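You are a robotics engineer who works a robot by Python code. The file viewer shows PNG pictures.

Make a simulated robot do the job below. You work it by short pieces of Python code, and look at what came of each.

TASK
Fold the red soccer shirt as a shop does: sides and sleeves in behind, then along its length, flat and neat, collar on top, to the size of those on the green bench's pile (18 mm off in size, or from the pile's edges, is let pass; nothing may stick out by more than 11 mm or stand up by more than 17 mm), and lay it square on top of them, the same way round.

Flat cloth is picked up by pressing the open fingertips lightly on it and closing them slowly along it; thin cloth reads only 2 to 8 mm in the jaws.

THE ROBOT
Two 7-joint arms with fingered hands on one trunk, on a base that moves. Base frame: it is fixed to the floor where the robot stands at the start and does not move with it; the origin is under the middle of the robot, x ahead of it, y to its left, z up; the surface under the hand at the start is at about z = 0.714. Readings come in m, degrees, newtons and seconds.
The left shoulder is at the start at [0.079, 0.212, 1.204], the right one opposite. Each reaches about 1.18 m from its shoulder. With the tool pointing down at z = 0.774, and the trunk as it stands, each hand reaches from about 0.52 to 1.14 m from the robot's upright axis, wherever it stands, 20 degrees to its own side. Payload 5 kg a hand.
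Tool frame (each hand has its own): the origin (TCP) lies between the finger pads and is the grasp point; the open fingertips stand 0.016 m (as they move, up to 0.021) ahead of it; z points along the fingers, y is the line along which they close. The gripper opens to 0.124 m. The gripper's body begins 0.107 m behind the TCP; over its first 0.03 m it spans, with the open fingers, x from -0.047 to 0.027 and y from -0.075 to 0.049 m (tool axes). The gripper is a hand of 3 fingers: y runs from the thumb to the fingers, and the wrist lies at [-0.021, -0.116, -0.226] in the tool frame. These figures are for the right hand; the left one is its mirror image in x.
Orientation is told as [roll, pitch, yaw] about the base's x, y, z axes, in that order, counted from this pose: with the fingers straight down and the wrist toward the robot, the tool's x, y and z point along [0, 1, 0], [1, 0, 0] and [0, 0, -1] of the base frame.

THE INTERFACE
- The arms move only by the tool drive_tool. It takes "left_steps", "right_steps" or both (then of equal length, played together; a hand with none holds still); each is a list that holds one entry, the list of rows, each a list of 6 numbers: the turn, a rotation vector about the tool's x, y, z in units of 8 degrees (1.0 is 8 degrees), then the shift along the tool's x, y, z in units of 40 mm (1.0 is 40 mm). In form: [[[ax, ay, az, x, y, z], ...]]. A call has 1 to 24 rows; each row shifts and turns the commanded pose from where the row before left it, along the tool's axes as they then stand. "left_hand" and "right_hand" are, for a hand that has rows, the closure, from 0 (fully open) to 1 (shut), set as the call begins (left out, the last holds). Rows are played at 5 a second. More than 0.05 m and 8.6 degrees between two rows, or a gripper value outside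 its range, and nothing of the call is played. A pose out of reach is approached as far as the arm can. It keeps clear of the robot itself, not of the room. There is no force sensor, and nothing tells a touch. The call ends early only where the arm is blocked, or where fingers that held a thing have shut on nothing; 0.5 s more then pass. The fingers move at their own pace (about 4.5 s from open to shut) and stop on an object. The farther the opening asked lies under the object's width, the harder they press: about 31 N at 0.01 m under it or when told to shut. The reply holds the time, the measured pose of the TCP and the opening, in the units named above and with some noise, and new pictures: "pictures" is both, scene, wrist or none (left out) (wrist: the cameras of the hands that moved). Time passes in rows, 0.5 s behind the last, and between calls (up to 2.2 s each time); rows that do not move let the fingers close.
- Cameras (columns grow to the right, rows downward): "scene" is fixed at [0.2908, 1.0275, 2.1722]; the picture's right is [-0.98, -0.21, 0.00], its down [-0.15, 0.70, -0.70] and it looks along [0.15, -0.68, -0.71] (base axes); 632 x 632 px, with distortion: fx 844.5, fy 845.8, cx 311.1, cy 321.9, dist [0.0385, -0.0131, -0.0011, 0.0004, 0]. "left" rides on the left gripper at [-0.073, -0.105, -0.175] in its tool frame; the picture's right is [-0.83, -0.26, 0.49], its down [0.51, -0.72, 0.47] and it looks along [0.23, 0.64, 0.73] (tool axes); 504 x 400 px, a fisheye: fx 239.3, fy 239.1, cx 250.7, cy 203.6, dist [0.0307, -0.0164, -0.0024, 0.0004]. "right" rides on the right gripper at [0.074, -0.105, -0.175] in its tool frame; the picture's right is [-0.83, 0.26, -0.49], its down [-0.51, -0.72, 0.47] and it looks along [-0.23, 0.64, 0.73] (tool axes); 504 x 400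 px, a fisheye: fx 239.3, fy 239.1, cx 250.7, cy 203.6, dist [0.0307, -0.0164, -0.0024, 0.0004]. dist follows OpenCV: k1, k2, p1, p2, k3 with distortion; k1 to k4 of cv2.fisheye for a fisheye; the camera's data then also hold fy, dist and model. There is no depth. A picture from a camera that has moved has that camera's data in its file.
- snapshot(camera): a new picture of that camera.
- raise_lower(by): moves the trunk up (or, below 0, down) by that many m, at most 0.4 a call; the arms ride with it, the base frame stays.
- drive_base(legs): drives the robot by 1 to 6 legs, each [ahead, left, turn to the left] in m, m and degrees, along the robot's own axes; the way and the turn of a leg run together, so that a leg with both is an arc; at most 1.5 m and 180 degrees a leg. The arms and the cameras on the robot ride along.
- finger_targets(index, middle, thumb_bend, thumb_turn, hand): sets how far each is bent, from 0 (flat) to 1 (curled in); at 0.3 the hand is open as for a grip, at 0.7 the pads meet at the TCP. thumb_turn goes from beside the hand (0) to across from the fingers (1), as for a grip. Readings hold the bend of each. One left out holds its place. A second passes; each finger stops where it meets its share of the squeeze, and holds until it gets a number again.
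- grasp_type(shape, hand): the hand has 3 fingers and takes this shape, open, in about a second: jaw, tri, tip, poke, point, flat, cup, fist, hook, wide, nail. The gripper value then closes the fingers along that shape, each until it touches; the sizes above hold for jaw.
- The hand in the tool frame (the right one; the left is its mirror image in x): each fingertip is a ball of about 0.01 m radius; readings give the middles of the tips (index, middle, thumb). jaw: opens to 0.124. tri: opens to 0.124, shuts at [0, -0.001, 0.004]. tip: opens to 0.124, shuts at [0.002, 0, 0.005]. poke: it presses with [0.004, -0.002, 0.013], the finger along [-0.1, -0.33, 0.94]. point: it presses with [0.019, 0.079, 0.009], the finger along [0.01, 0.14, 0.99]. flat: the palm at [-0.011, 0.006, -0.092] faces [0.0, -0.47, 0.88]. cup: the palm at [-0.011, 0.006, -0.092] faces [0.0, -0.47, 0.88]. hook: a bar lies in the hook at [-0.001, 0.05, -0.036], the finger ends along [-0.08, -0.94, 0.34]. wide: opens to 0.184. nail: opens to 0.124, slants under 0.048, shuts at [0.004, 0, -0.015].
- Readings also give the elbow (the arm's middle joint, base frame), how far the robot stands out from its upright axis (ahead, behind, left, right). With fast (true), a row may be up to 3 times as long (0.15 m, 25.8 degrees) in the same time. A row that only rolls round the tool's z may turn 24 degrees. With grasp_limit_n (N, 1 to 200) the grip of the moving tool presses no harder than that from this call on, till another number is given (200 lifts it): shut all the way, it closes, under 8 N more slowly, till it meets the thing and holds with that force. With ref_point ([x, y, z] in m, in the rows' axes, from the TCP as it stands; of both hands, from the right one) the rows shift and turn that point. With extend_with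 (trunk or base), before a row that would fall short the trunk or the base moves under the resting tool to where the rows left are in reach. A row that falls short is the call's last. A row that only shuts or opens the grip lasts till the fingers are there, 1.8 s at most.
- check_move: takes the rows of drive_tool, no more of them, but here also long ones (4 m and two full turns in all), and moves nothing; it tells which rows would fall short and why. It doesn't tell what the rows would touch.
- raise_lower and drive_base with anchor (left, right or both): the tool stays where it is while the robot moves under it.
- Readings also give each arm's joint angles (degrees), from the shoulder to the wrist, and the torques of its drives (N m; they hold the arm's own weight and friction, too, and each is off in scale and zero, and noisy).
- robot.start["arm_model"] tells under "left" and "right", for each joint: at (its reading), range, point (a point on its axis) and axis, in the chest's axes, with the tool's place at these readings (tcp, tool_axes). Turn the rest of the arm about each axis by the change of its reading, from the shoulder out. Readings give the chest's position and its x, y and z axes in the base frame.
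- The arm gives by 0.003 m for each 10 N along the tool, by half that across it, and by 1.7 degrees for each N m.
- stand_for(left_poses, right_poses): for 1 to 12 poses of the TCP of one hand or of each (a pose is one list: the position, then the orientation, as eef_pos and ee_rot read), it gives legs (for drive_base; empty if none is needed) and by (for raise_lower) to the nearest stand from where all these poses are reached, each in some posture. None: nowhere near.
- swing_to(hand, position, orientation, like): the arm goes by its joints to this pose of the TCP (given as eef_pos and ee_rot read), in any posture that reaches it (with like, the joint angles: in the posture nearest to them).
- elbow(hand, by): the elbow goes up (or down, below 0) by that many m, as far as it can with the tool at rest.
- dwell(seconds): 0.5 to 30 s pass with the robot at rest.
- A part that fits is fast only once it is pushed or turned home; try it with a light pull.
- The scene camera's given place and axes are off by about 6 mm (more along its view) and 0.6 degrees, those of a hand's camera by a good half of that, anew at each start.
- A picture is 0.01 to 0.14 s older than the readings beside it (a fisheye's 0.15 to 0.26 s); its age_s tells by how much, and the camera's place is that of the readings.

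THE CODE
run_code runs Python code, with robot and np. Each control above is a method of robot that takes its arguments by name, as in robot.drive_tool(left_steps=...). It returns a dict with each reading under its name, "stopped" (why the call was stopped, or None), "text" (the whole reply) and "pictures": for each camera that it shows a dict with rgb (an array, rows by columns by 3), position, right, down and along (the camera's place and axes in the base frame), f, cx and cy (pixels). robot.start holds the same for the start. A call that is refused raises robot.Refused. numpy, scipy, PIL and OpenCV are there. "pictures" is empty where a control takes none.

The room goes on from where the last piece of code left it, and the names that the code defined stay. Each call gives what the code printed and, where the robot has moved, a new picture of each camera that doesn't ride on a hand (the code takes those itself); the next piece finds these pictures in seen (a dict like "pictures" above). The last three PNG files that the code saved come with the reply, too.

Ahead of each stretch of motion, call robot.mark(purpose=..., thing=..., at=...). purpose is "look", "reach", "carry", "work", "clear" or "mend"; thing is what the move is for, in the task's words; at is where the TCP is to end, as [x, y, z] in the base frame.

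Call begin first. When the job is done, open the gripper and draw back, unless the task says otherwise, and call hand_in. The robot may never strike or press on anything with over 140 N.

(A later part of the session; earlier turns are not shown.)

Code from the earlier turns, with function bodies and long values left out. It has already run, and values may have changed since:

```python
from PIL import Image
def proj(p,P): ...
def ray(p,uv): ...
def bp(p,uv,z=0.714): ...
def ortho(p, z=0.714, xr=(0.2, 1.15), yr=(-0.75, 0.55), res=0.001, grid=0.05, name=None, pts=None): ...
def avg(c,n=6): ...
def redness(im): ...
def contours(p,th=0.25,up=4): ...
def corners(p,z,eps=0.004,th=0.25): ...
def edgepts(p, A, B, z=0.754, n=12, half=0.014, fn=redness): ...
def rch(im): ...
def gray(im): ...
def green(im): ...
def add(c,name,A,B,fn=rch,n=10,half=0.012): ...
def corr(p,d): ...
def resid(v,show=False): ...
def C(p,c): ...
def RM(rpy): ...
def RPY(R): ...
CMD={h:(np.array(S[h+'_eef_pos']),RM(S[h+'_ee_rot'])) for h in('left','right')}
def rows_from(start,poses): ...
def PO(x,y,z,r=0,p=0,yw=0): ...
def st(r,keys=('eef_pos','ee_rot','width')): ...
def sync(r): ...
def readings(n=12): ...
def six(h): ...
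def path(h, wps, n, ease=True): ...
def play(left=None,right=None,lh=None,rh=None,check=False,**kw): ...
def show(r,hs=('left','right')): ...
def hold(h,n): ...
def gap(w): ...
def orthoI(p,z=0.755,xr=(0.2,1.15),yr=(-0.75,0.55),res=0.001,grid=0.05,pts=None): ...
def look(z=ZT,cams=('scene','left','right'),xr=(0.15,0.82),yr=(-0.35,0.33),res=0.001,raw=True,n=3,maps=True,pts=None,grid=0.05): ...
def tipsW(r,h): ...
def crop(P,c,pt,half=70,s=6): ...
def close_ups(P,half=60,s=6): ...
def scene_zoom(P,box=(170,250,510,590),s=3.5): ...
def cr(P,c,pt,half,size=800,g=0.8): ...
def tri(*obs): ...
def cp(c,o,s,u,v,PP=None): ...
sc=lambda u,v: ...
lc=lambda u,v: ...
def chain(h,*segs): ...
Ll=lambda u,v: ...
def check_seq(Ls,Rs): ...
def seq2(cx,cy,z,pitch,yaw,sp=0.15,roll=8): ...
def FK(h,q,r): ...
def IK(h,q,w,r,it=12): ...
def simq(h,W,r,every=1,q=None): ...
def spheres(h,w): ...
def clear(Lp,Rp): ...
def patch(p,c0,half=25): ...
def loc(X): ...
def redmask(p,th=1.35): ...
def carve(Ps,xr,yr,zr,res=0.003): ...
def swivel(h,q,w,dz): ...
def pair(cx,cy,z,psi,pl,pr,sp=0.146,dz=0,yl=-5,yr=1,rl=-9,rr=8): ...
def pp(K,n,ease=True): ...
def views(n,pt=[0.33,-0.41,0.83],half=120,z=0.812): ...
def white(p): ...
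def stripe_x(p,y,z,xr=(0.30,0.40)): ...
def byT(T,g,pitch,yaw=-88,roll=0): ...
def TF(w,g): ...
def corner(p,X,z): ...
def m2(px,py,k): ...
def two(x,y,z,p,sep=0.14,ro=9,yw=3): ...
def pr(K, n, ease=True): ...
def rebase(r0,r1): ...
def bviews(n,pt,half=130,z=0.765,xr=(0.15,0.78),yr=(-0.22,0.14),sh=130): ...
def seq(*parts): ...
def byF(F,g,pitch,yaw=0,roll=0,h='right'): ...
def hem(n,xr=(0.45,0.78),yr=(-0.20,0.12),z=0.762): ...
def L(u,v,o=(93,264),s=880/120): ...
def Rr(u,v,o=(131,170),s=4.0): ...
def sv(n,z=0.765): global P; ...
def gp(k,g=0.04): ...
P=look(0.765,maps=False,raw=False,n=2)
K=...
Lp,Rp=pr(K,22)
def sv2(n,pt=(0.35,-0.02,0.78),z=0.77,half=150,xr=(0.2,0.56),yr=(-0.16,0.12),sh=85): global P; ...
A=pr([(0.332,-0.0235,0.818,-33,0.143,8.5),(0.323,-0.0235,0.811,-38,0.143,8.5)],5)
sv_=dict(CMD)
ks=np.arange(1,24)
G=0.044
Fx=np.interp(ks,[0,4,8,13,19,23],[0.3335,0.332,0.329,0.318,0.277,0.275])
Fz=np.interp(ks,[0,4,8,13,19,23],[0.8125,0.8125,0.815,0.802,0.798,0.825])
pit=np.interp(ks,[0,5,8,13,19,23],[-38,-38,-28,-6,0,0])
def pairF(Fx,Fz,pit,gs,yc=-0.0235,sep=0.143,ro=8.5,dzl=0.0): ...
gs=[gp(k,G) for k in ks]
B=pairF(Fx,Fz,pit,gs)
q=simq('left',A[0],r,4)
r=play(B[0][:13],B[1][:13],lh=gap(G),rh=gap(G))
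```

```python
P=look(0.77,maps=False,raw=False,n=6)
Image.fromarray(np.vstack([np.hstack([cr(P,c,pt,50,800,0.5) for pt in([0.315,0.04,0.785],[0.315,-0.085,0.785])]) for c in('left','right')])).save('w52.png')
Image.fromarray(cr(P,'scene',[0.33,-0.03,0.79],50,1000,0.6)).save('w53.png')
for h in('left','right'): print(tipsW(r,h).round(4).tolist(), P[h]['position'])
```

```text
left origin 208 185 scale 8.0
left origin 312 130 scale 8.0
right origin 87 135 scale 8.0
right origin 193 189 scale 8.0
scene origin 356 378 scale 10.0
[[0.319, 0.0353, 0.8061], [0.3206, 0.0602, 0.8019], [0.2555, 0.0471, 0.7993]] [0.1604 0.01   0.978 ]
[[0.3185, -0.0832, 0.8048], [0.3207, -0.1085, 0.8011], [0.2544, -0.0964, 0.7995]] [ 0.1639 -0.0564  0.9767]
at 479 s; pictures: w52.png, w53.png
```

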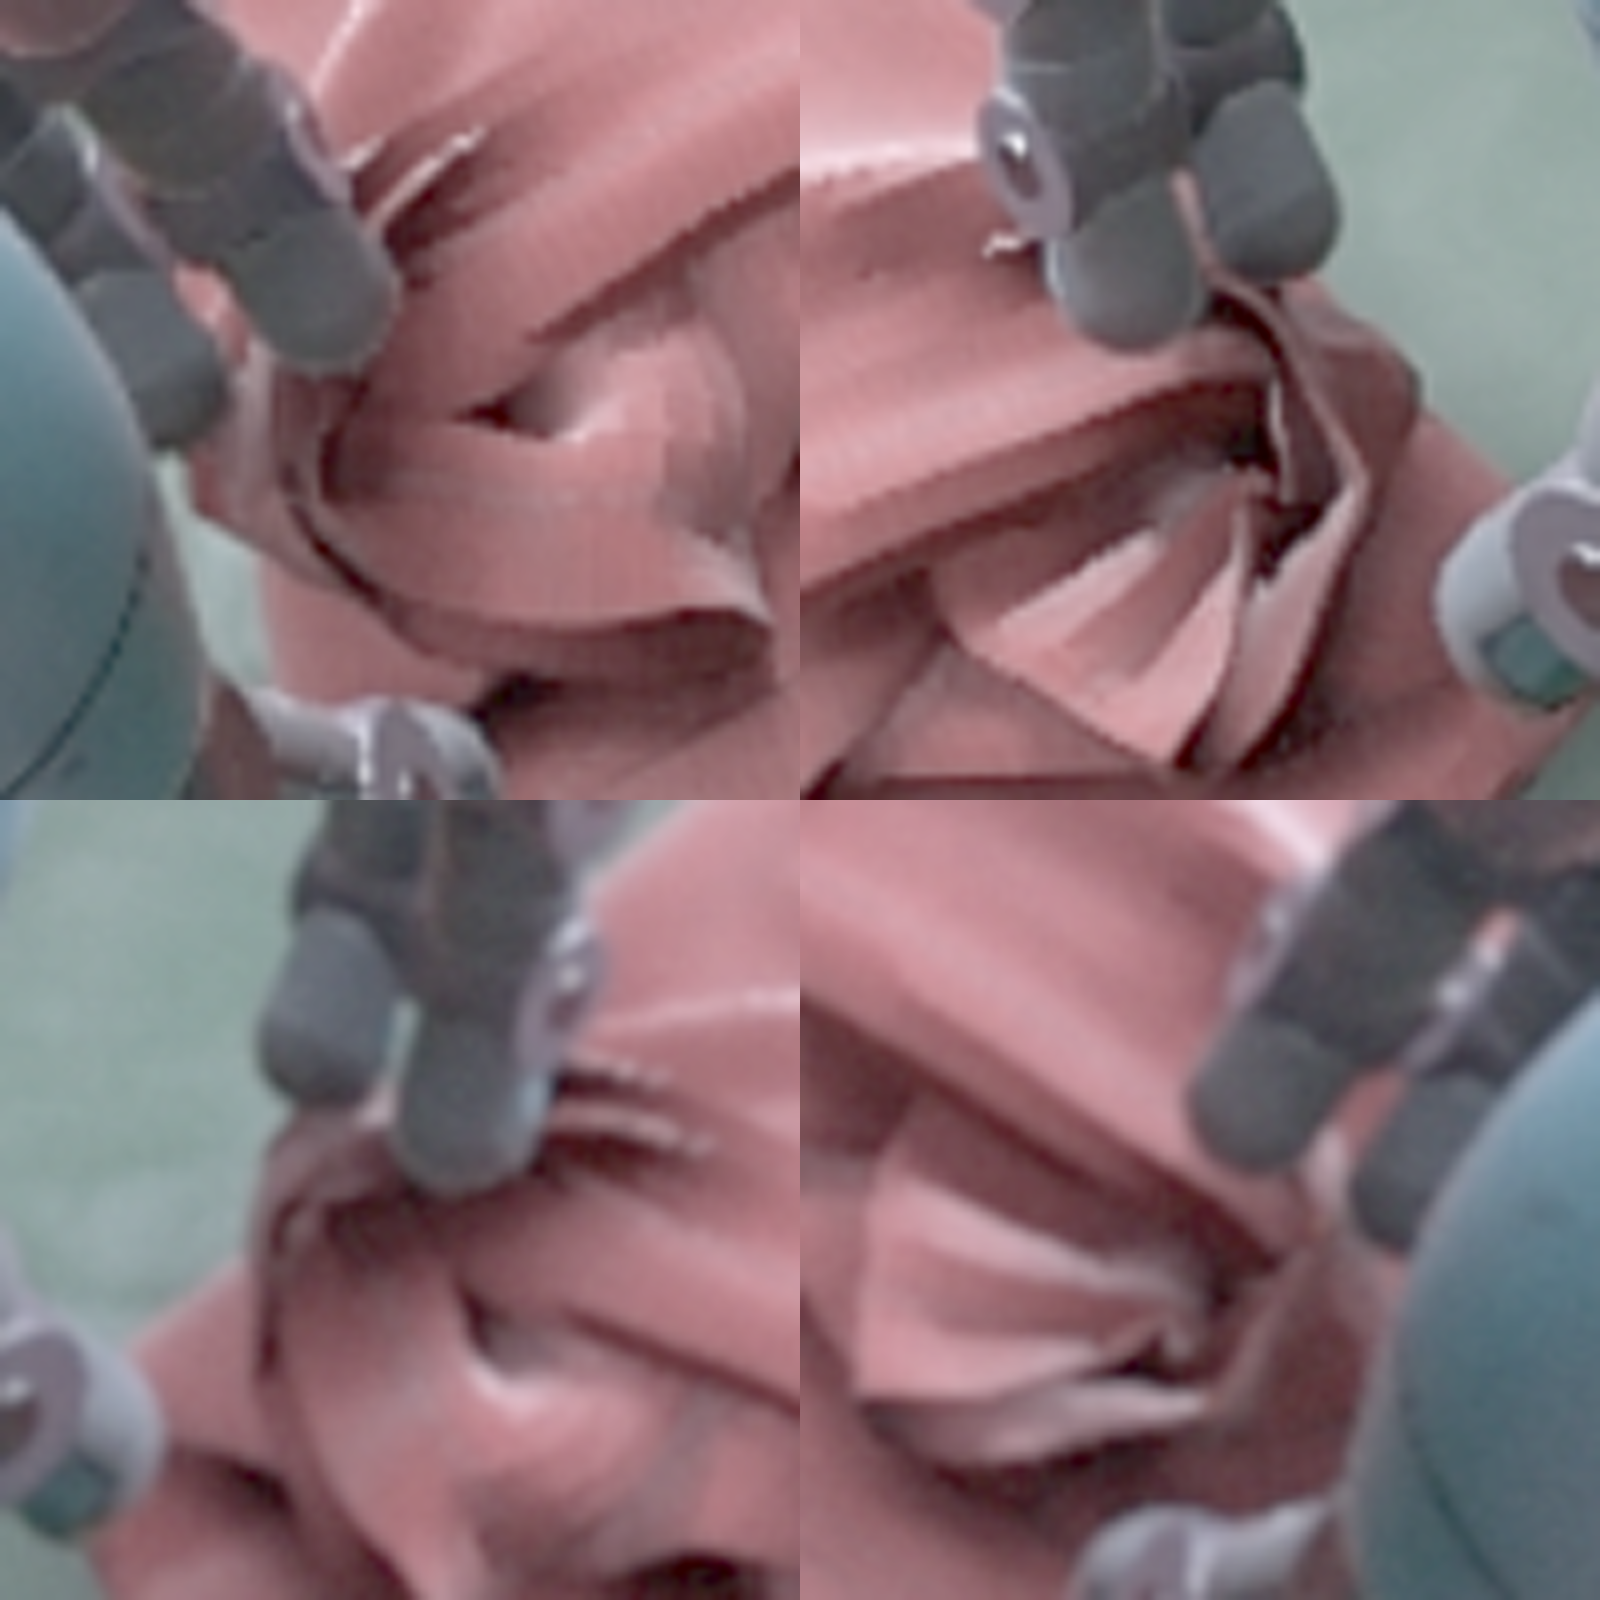

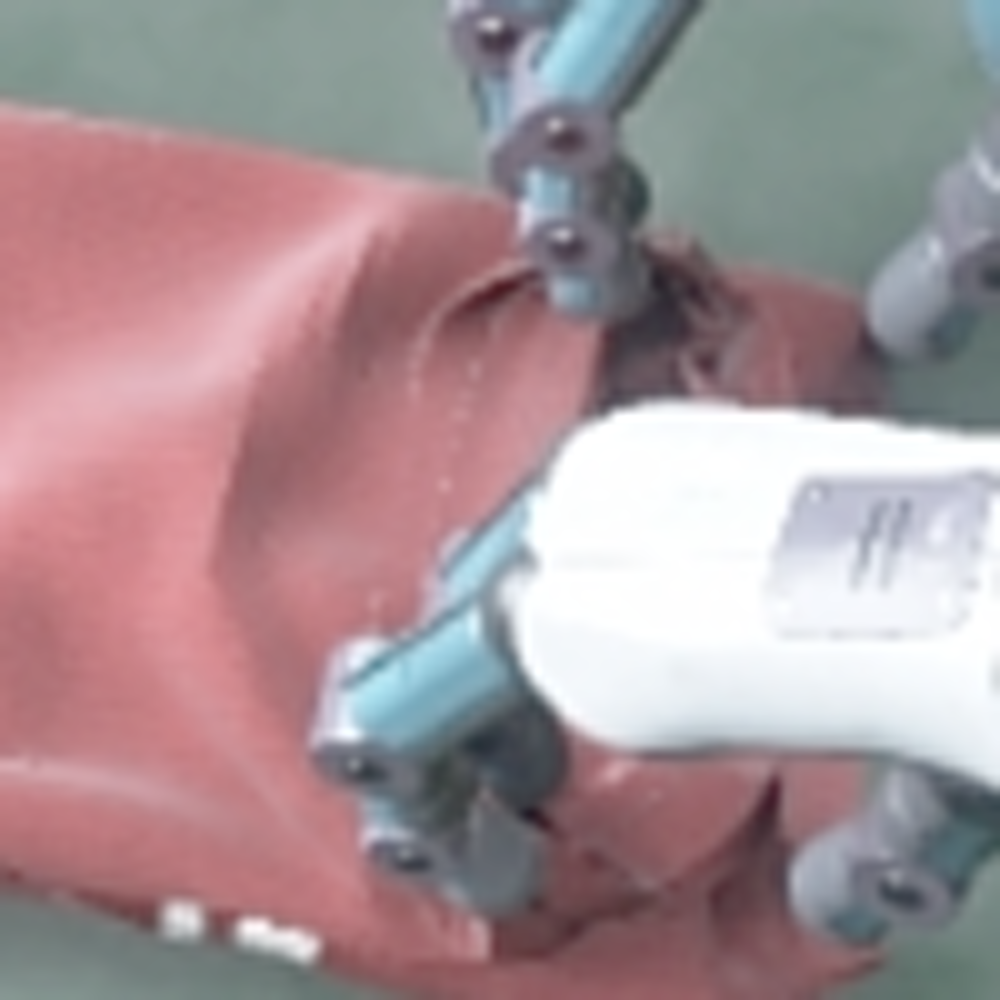

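```python
robot.mark(purpose='mend',thing='doubled-back hem of the red soccer shirt',at=[0.336,-0.0235,0.822])
Lp,Rp=pr([(0.292,-0.0235,0.822,-4,0.143,8.5),(0.318,-0.0235,0.830,0,0.136,10.5),(0.338,-0.0235,0.824,4,0.128,12)],7); print(min(clear(Lp,Rp)))
r=play(Lp,Rp); show(r); sv2(3,pt=(0.33,-0.02,0.78),half=120)
for h in('left','right'): print(tipsW(r,h).round(4).tolist(), P[h]['position'])
```

```text
0.017
t 481.2 None
left cmd [0.338  0.0405 0.824 ] [-12.   4.  -3.] | is [0.3398, 0.0399, 0.8265] [-12.3, 3.9, -3.0] w 0.0445
   tips [[-0.0091, 0.0319, 0.0053], [0.0162, 0.0318, 0.0057], [-0.0006, -0.0325, 0.0041]] bend [0.56, 0.56, 0.55, 1.0]
   q [56.5, 43.6, -65.3, 123.0, 24.3, -73.3, 73.2] tau [20.75, 12.19, 15.63, 8.23, -0.77, 1.08, 0.36] elb [0.0588, 0.516, 1.025]
right cmd [ 0.338  -0.0875  0.824 ] [12.  4.  3.] | is [0.3401, -0.0877, 0.8251] [12.0, 3.8, 3.0] w 0.0454
   tips [[0.0097, 0.0316, 0.0054], [-0.016, 0.0322, 0.0054], [-0.0003, -0.0333, 0.0024]] bend [0.56, 0.56, 0.55, 1.0]
   q [63.0, 50.5, -72.7, 123.6, 27.2, -66.8, 76.1] tau [25.93, 11.67, 15.03, 9.66, -0.92, 1.05, 0.12] elb [0.0539, -0.56, 1.0779]
left origin 199 127 scale 3.75
right origin 58 130 scale 3.75
scene origin 320 350 scale 6.0
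[[0.3708, 0.0282, 0.8211], [0.3716, 0.0529, 0.8153], [0.3071, 0.0402, 0.8248]] [0.2449 0.0133 1.0192]
[[0.3708, -0.0755, 0.8197], [0.3724, -0.1006, 0.8144], [0.3067, -0.0892, 0.8249]] [ 0.2479 -0.059   1.0165]
at 481 s; pictures: scene, y3a.png, y3b.png, y3c.png
```

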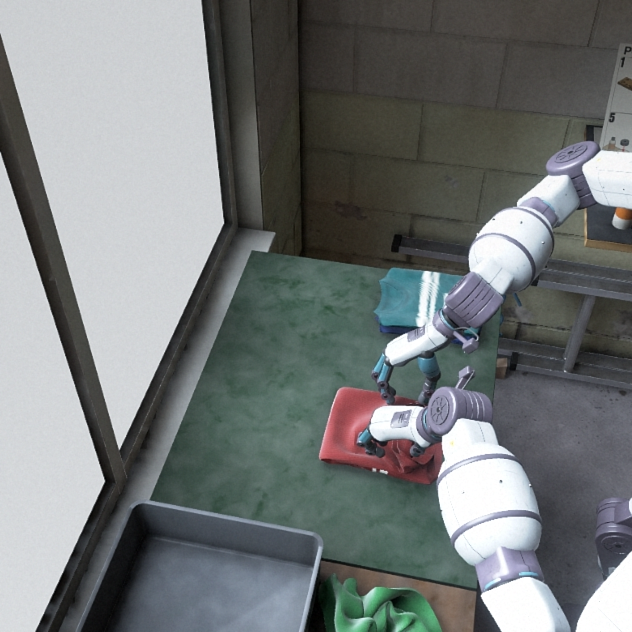

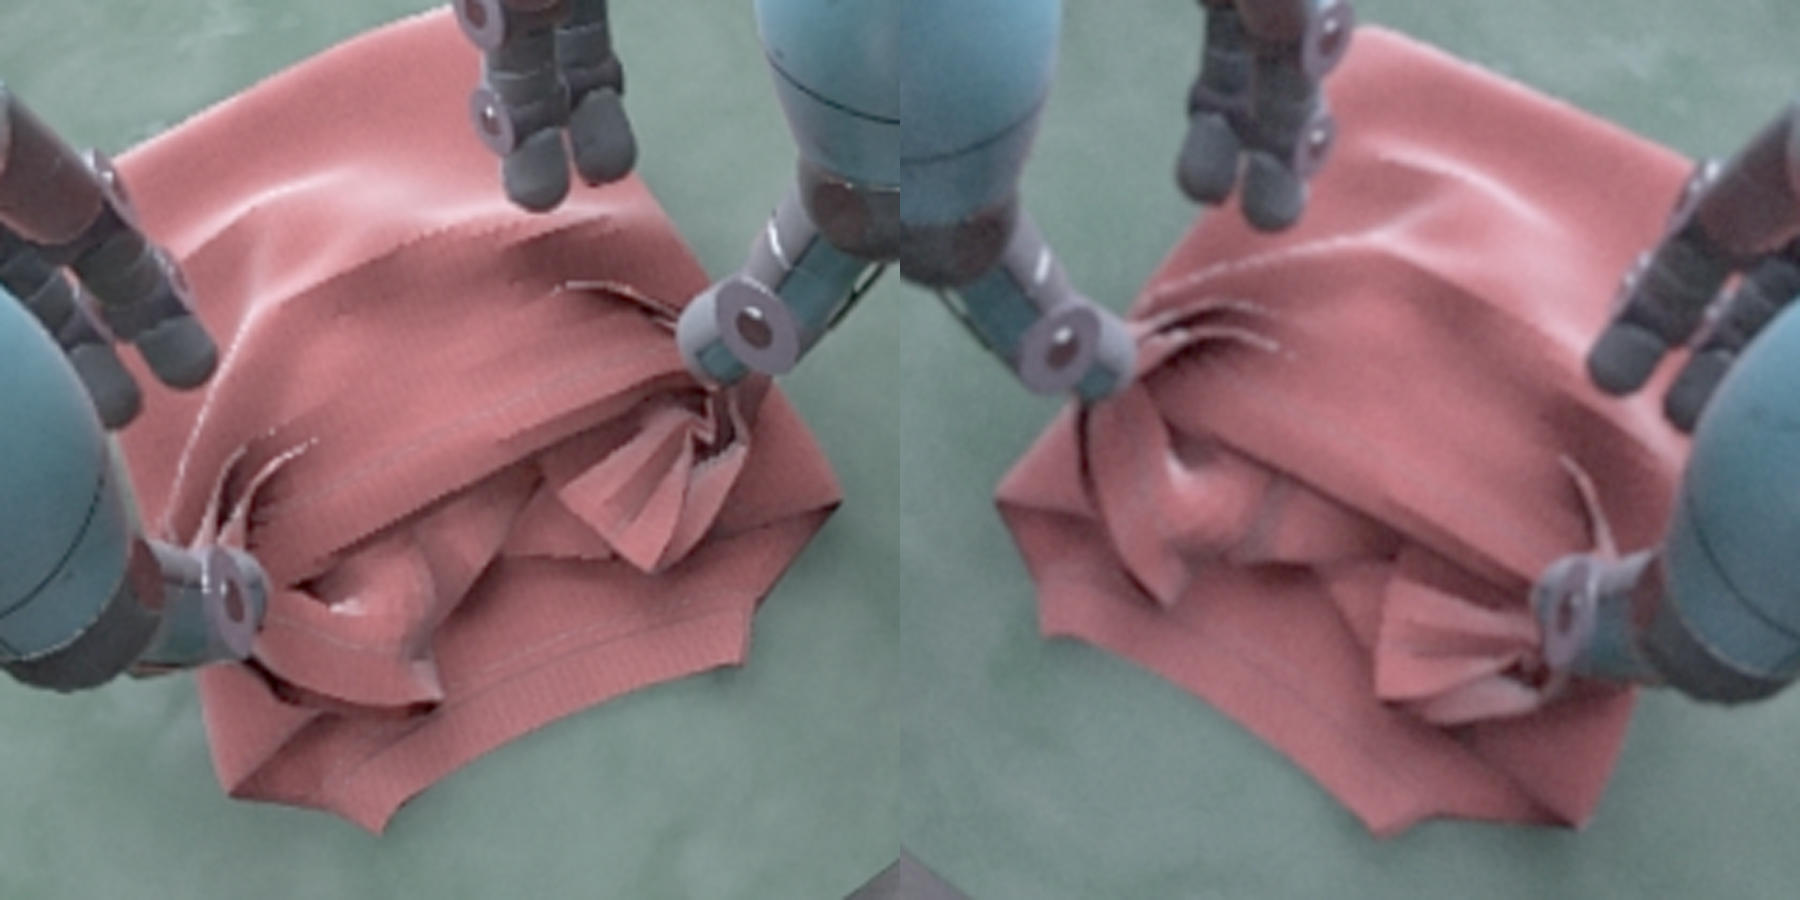

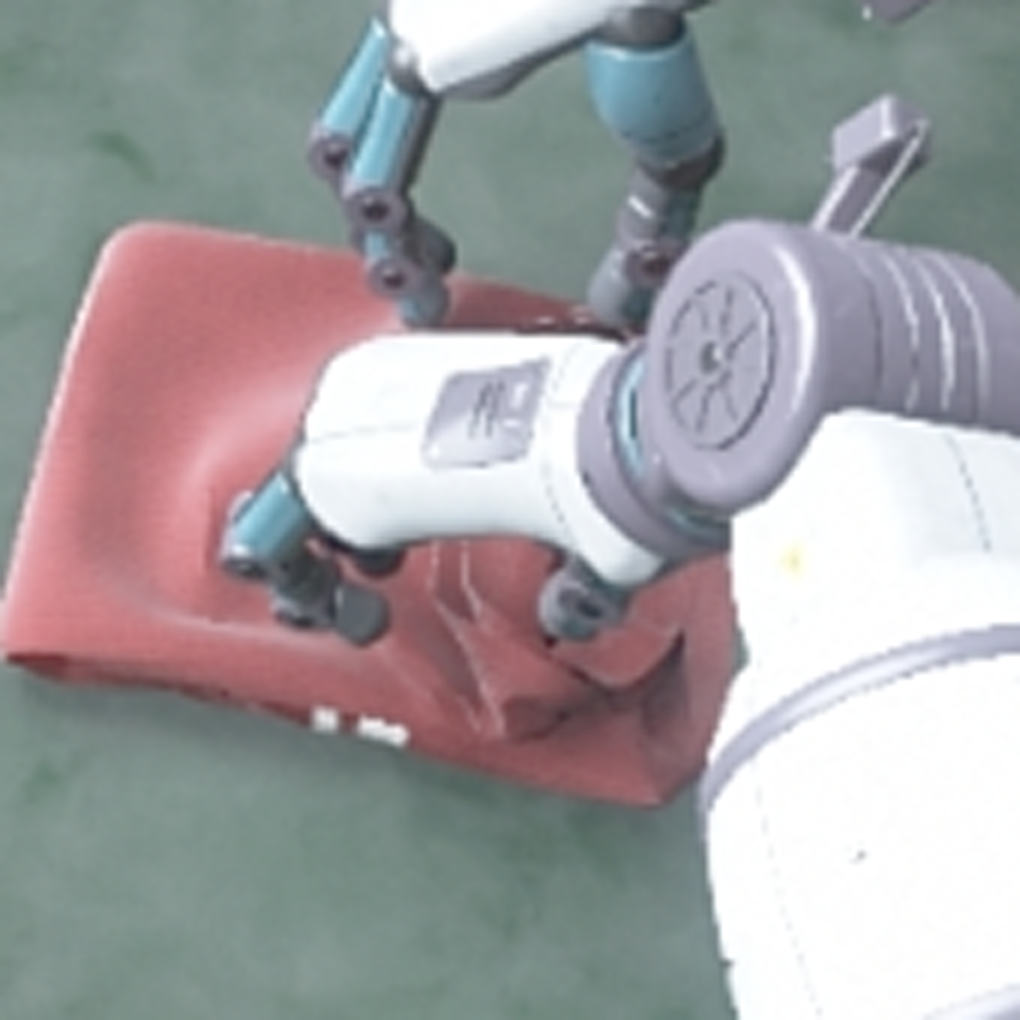

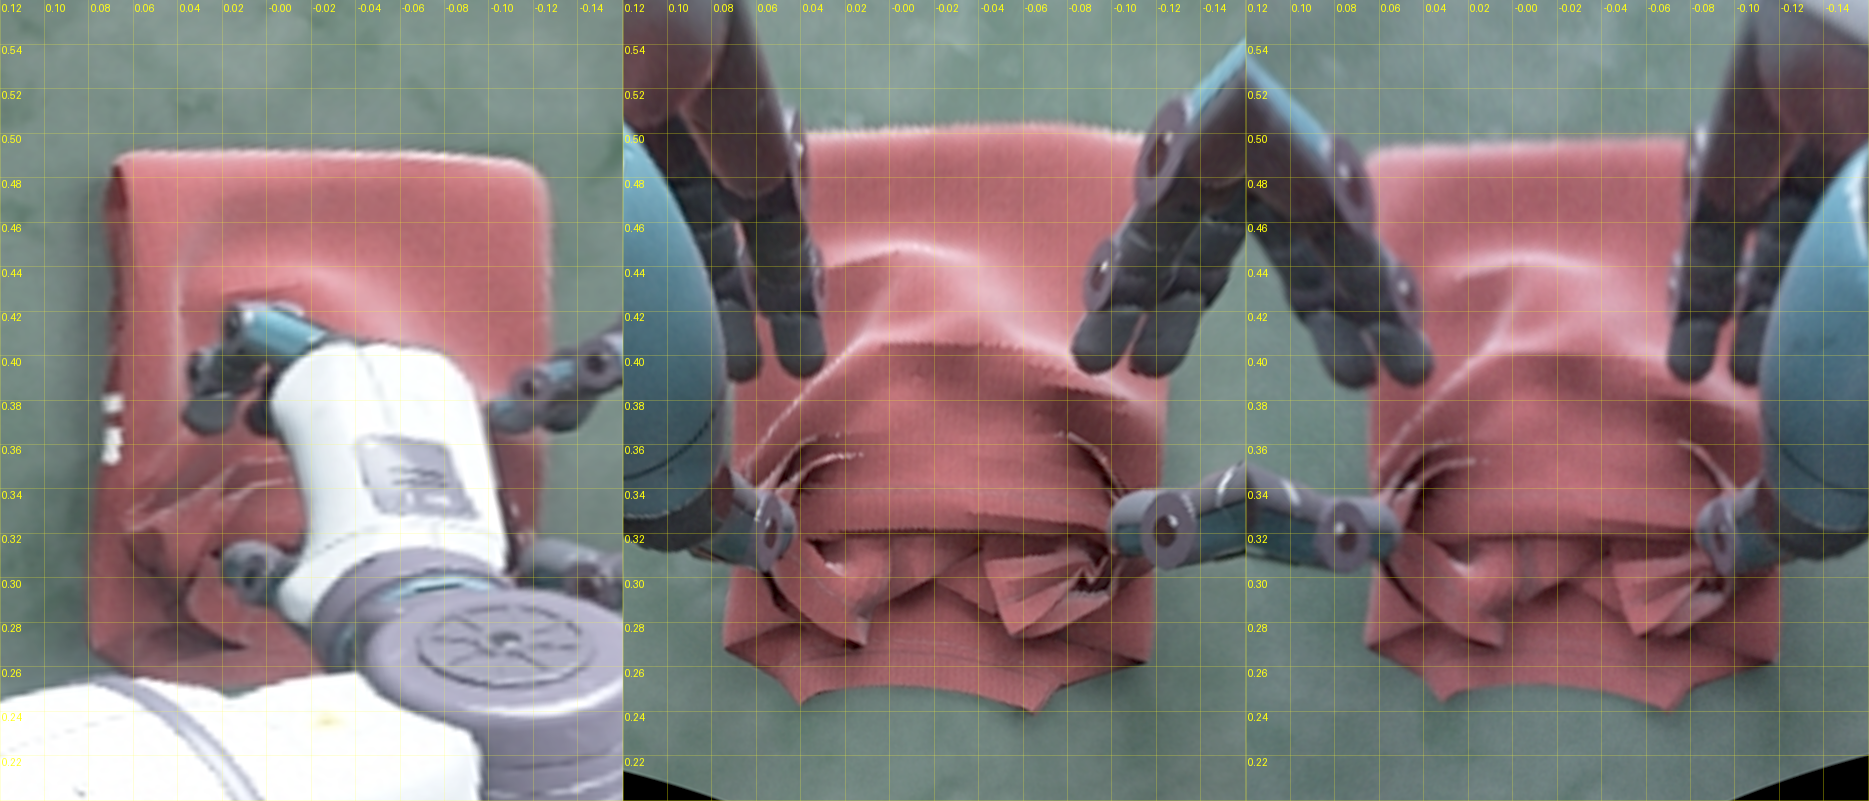

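```python
Fx=[0.371,0.369,0.365,0.356,0.346,0.336,0.326,0.316,0.306,0.296,0.287,0.280,0.277,0.279,0.285]
Fz=[0.810,0.801,0.7955,0.7945,0.7945,0.7945,0.794,0.7935,0.7925,0.792,0.792,0.795,0.803,0.813,0.820]
pit=[7,10,12,12,12,12,12,12,12,11,10,9,8,6,5]
B=pairF(Fx,Fz,pit,[0.045]*15,sep=0.128,ro=12)
for i in (2,6,10,14): print(B[1][i].round(4),TF(B[1][i],0.045))
print(min(clear(*B)))
r=play(*B); show(r); sv2(4,pt=(0.32,-0.02,0.78),half=120)
```

```text
[ 0.3347 -0.0875  0.8075 12.     12.      3.    ] (array([ 0.3016, -0.0884,  0.8106]), array([ 0.3652, -0.0819,  0.7966]))
[ 0.2957 -0.0875  0.806  12.     12.      3.    ] (array([ 0.2626, -0.0884,  0.8091]), array([ 0.3262, -0.0819,  0.7951]))
[ 0.2564 -0.0875  0.803  12.     10.      3.    ] (array([ 0.2232, -0.0884,  0.8049]), array([ 0.2872, -0.0819,  0.7932]))
[ 0.2536 -0.0875  0.8283 12.      5.      3.    ] (array([ 0.2203, -0.0884,  0.8272]), array([ 0.2851, -0.0819,  0.8212]))
0.019
t 484.6 None
left cmd [0.2536 0.0405 0.8283] [-12.   5.  -3.] | is [0.2555, 0.0393, 0.8299] [-12.3, 5.0, -2.8] w 0.0445
   tips [[-0.0091, 0.0319, 0.0053], [0.0162, 0.0318, 0.0057], [-0.0006, -0.0325, 0.0041]] bend [0.56, 0.56, 0.55, 1.0]
   q [52.2, 46.4, -67.3, 132.9, 19.5, -78.2, 78.5] tau [16.69, 12.34, 13.09, 8.33, -0.71, 0.78, 0.16] elb [0.0279, 0.5339, 1.02]
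right cmd [ 0.2536 -0.0875  0.8283] [12.  5.  3.] | is [0.2552, -0.0864, 0.8289] [12.1, 4.8, 2.8] w 0.0454
   tips [[0.0097, 0.0316, 0.0054], [-0.016, 0.0322, 0.0054], [-0.0003, -0.0333, 0.0024]] bend [0.56, 0.56, 0.55, 1.0]
   q [58.6, 53.9, -74.3, 133.8, 21.7, -71.3, 81.7] tau [21.24, 12.81, 13.35, 11.14, -1.03, 0.94, 0.14] elb [0.0209, -0.5789, 1.076]
left origin 170 76 scale 3.75
right origin 88 79 scale 3.75
scene origin 325 350 scale 6.0
at 485 s; pictures: scene, y4a.png, y4b.png, y4c.png
```

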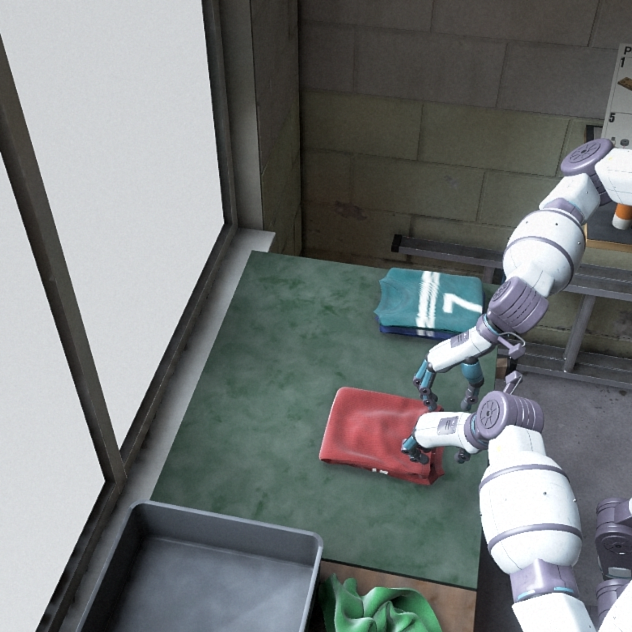

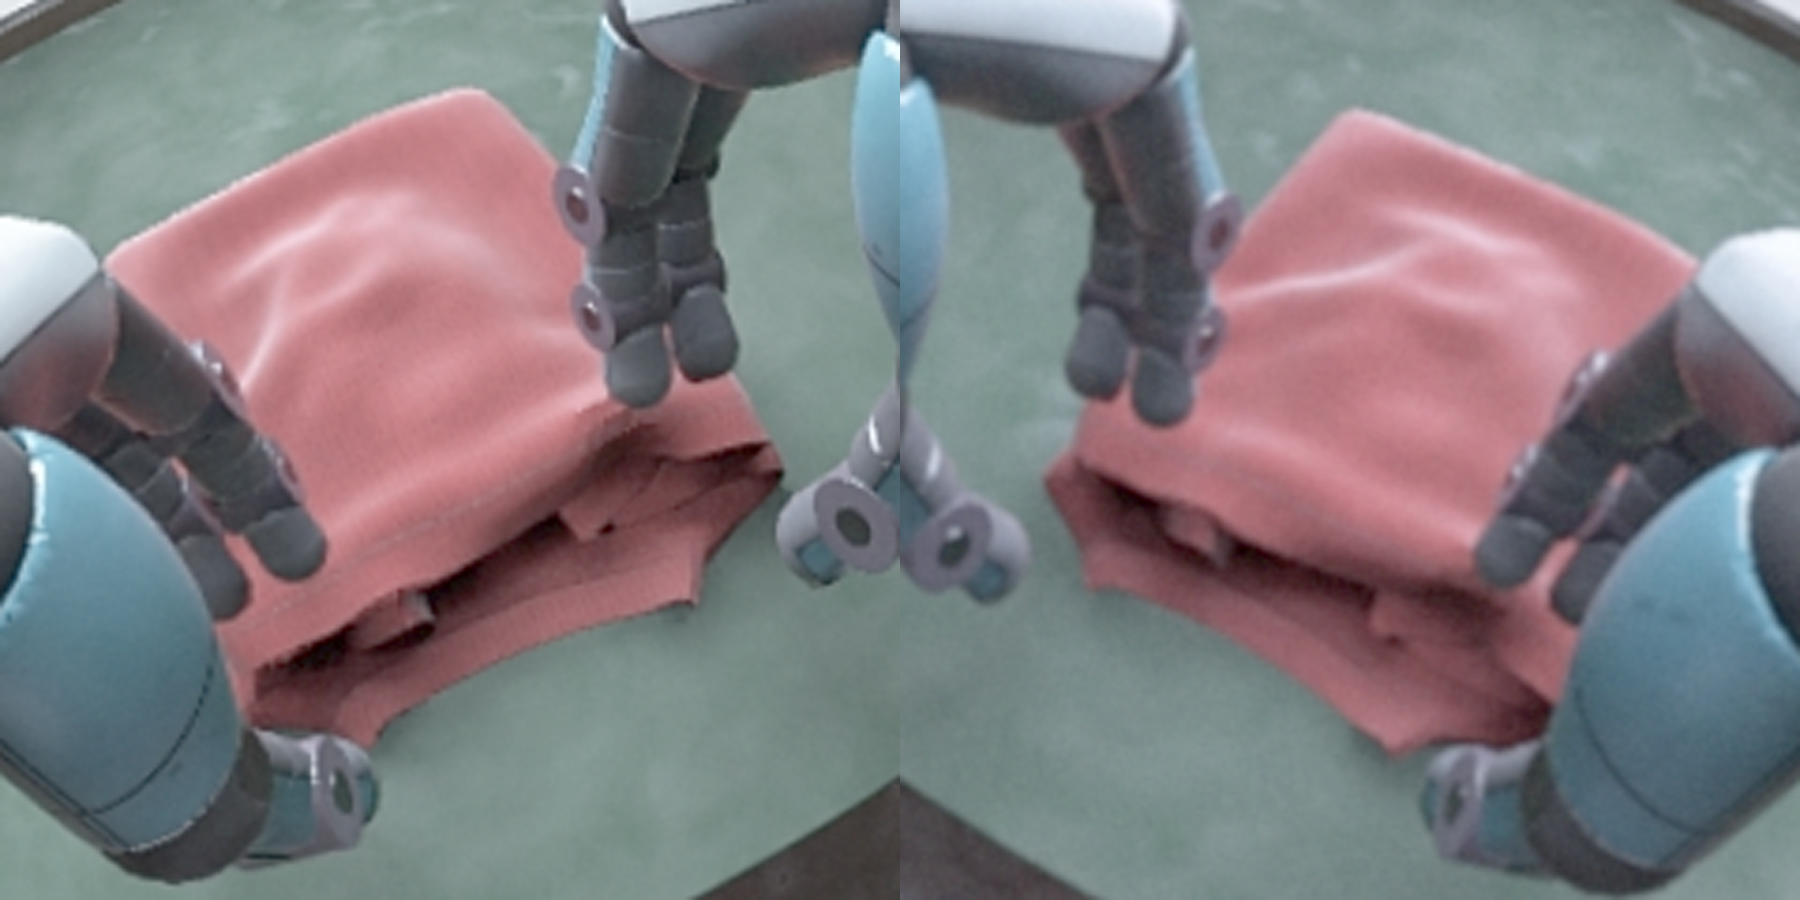

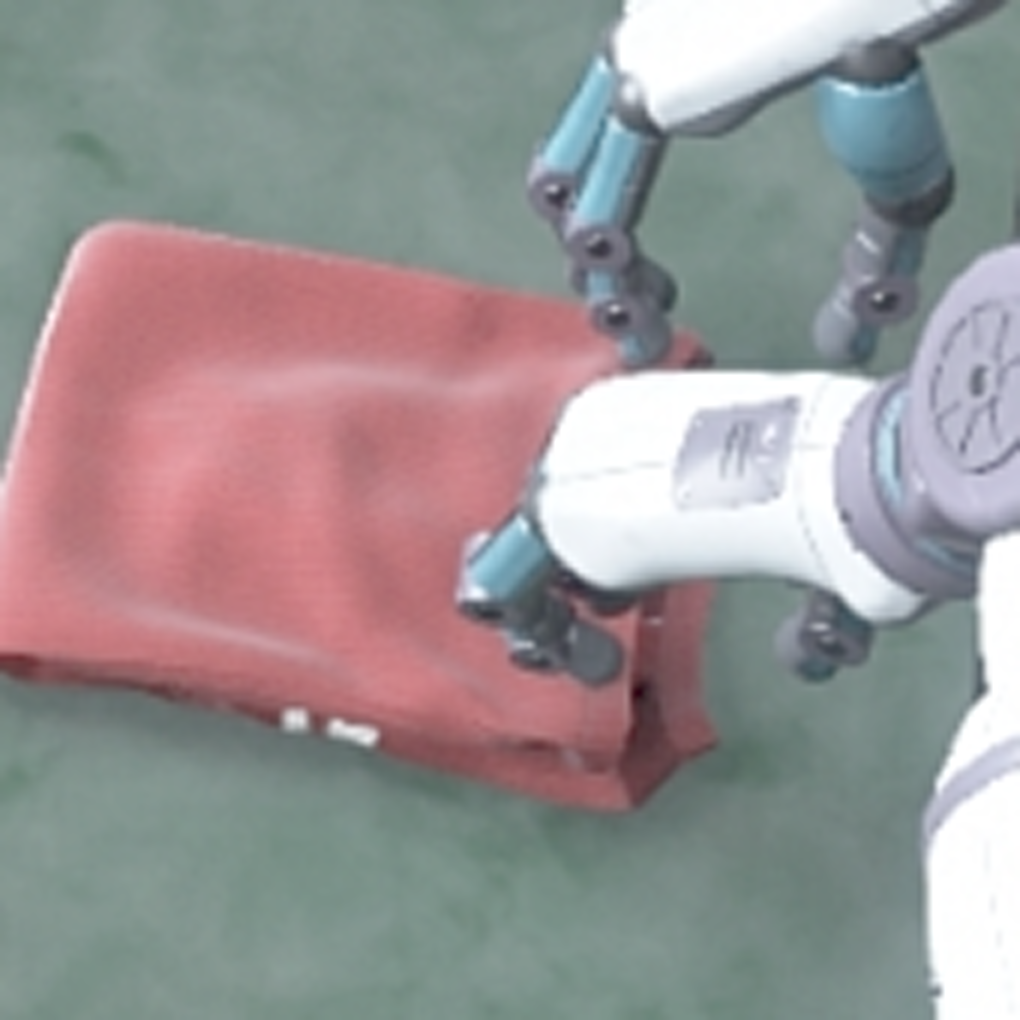

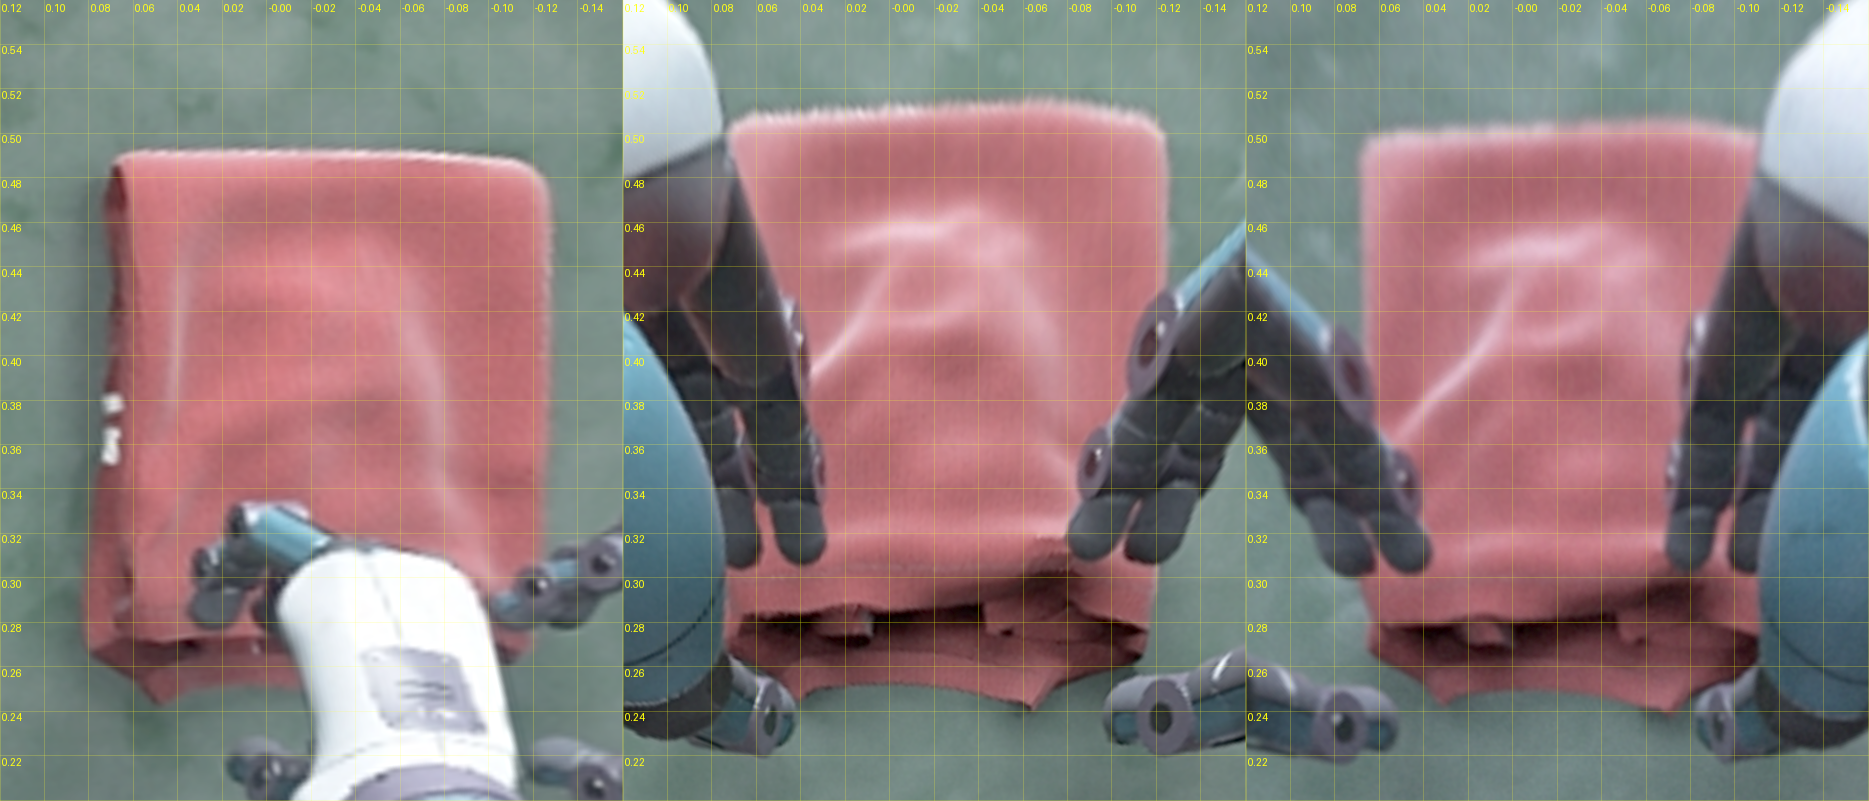

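```python
G=0.044
lT=byT([0.2605,0.046,0.7685],G,-7,-3,-8.5); rT=byT([0.2625,-0.094,0.7665],G,-7,3,8.5)
print(lT.round(4),TF(lT,G),rT.round(4),TF(rT,G))
up=np.array([-0.002,0,0.022,0,0,0])
Lp=path('left',[lT+up,lT],7); Rp=path('right',[rT+up,rT],7); print(min(clear(Lp,Rp)))
robot.mark(purpose='reach',thing='open end of the folded red soccer shirt',at=[0.293,-0.024,0.776])
tq0={h:r[h+'_joint torques'] for h in('left','right')}
r=play(Lp,Rp); show(r)
for h in('left','right'): print(tipsW(r,h).round(4).tolist())
sv2(5,pt=(0.30,-0.024,0.77),half=125)
```

```text
[ 0.2923  0.0449  0.7764 -8.5    -7.     -3.    ] (array([0.2605, 0.046 , 0.7685]), array([0.3246, 0.0455, 0.7749])) [ 0.2943 -0.0929  0.7744  8.5    -7.      3.    ] (array([ 0.2625, -0.094 ,  0.7665]), array([ 0.3261, -0.0875,  0.7738]))
0.013
t 486.4 None
left cmd [0.2923 0.0449 0.7764] [-8.5 -7.  -3. ] | is [0.2932, 0.0432, 0.7799] [-8.6, -7.4, -3.2] w 0.0448
   tips [[-0.0091, 0.0319, 0.0053], [0.0165, 0.0315, 0.0045], [0.0003, -0.0328, 0.0034]] bend [0.56, 0.56, 0.55, 1.0]
   q [48.2, 45.0, -71.1, 126.8, -0.2, -71.0, 79.8] tau [14.59, 13.44, 10.49, 8.63, -0.69, 0.57, 0.38] elb [0.0089, 0.525, 0.9989]
right cmd [ 0.2943 -0.0929  0.7744] [ 8.5 -7.   3. ] | is [0.295, -0.0922, 0.7771] [8.8, -7.0, 3.1] w 0.0454
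   tips [[0.0085, 0.0309, 0.0046], [-0.016, 0.0322, 0.0054], [-0.0003, -0.0333, 0.0024]] bend [0.56, 0.56, 0.55, 1.0]
   q [53.6, 51.7, -76.8, 127.2, 1.9, -65.6, 84.1] tau [19.0, 12.38, 11.34, 10.12, -0.94, 0.68, 0.04] elb [0.0072, -0.5671, 1.0471]
[[0.3247, 0.0316, 0.7802], [0.3262, 0.057, 0.7771], [0.2612, 0.0448, 0.7723]]
[[0.3255, -0.0814, 0.7776], [0.3287, -0.1054, 0.7733], [0.2623, -0.0939, 0.7706]]
left origin 192 90 scale 3.6
right origin 60 97 scale 3.6
scene origin 335 354 scale 6.0
at 486 s; pictures: scene, y5a.png, y5b.png, y5c.png
```

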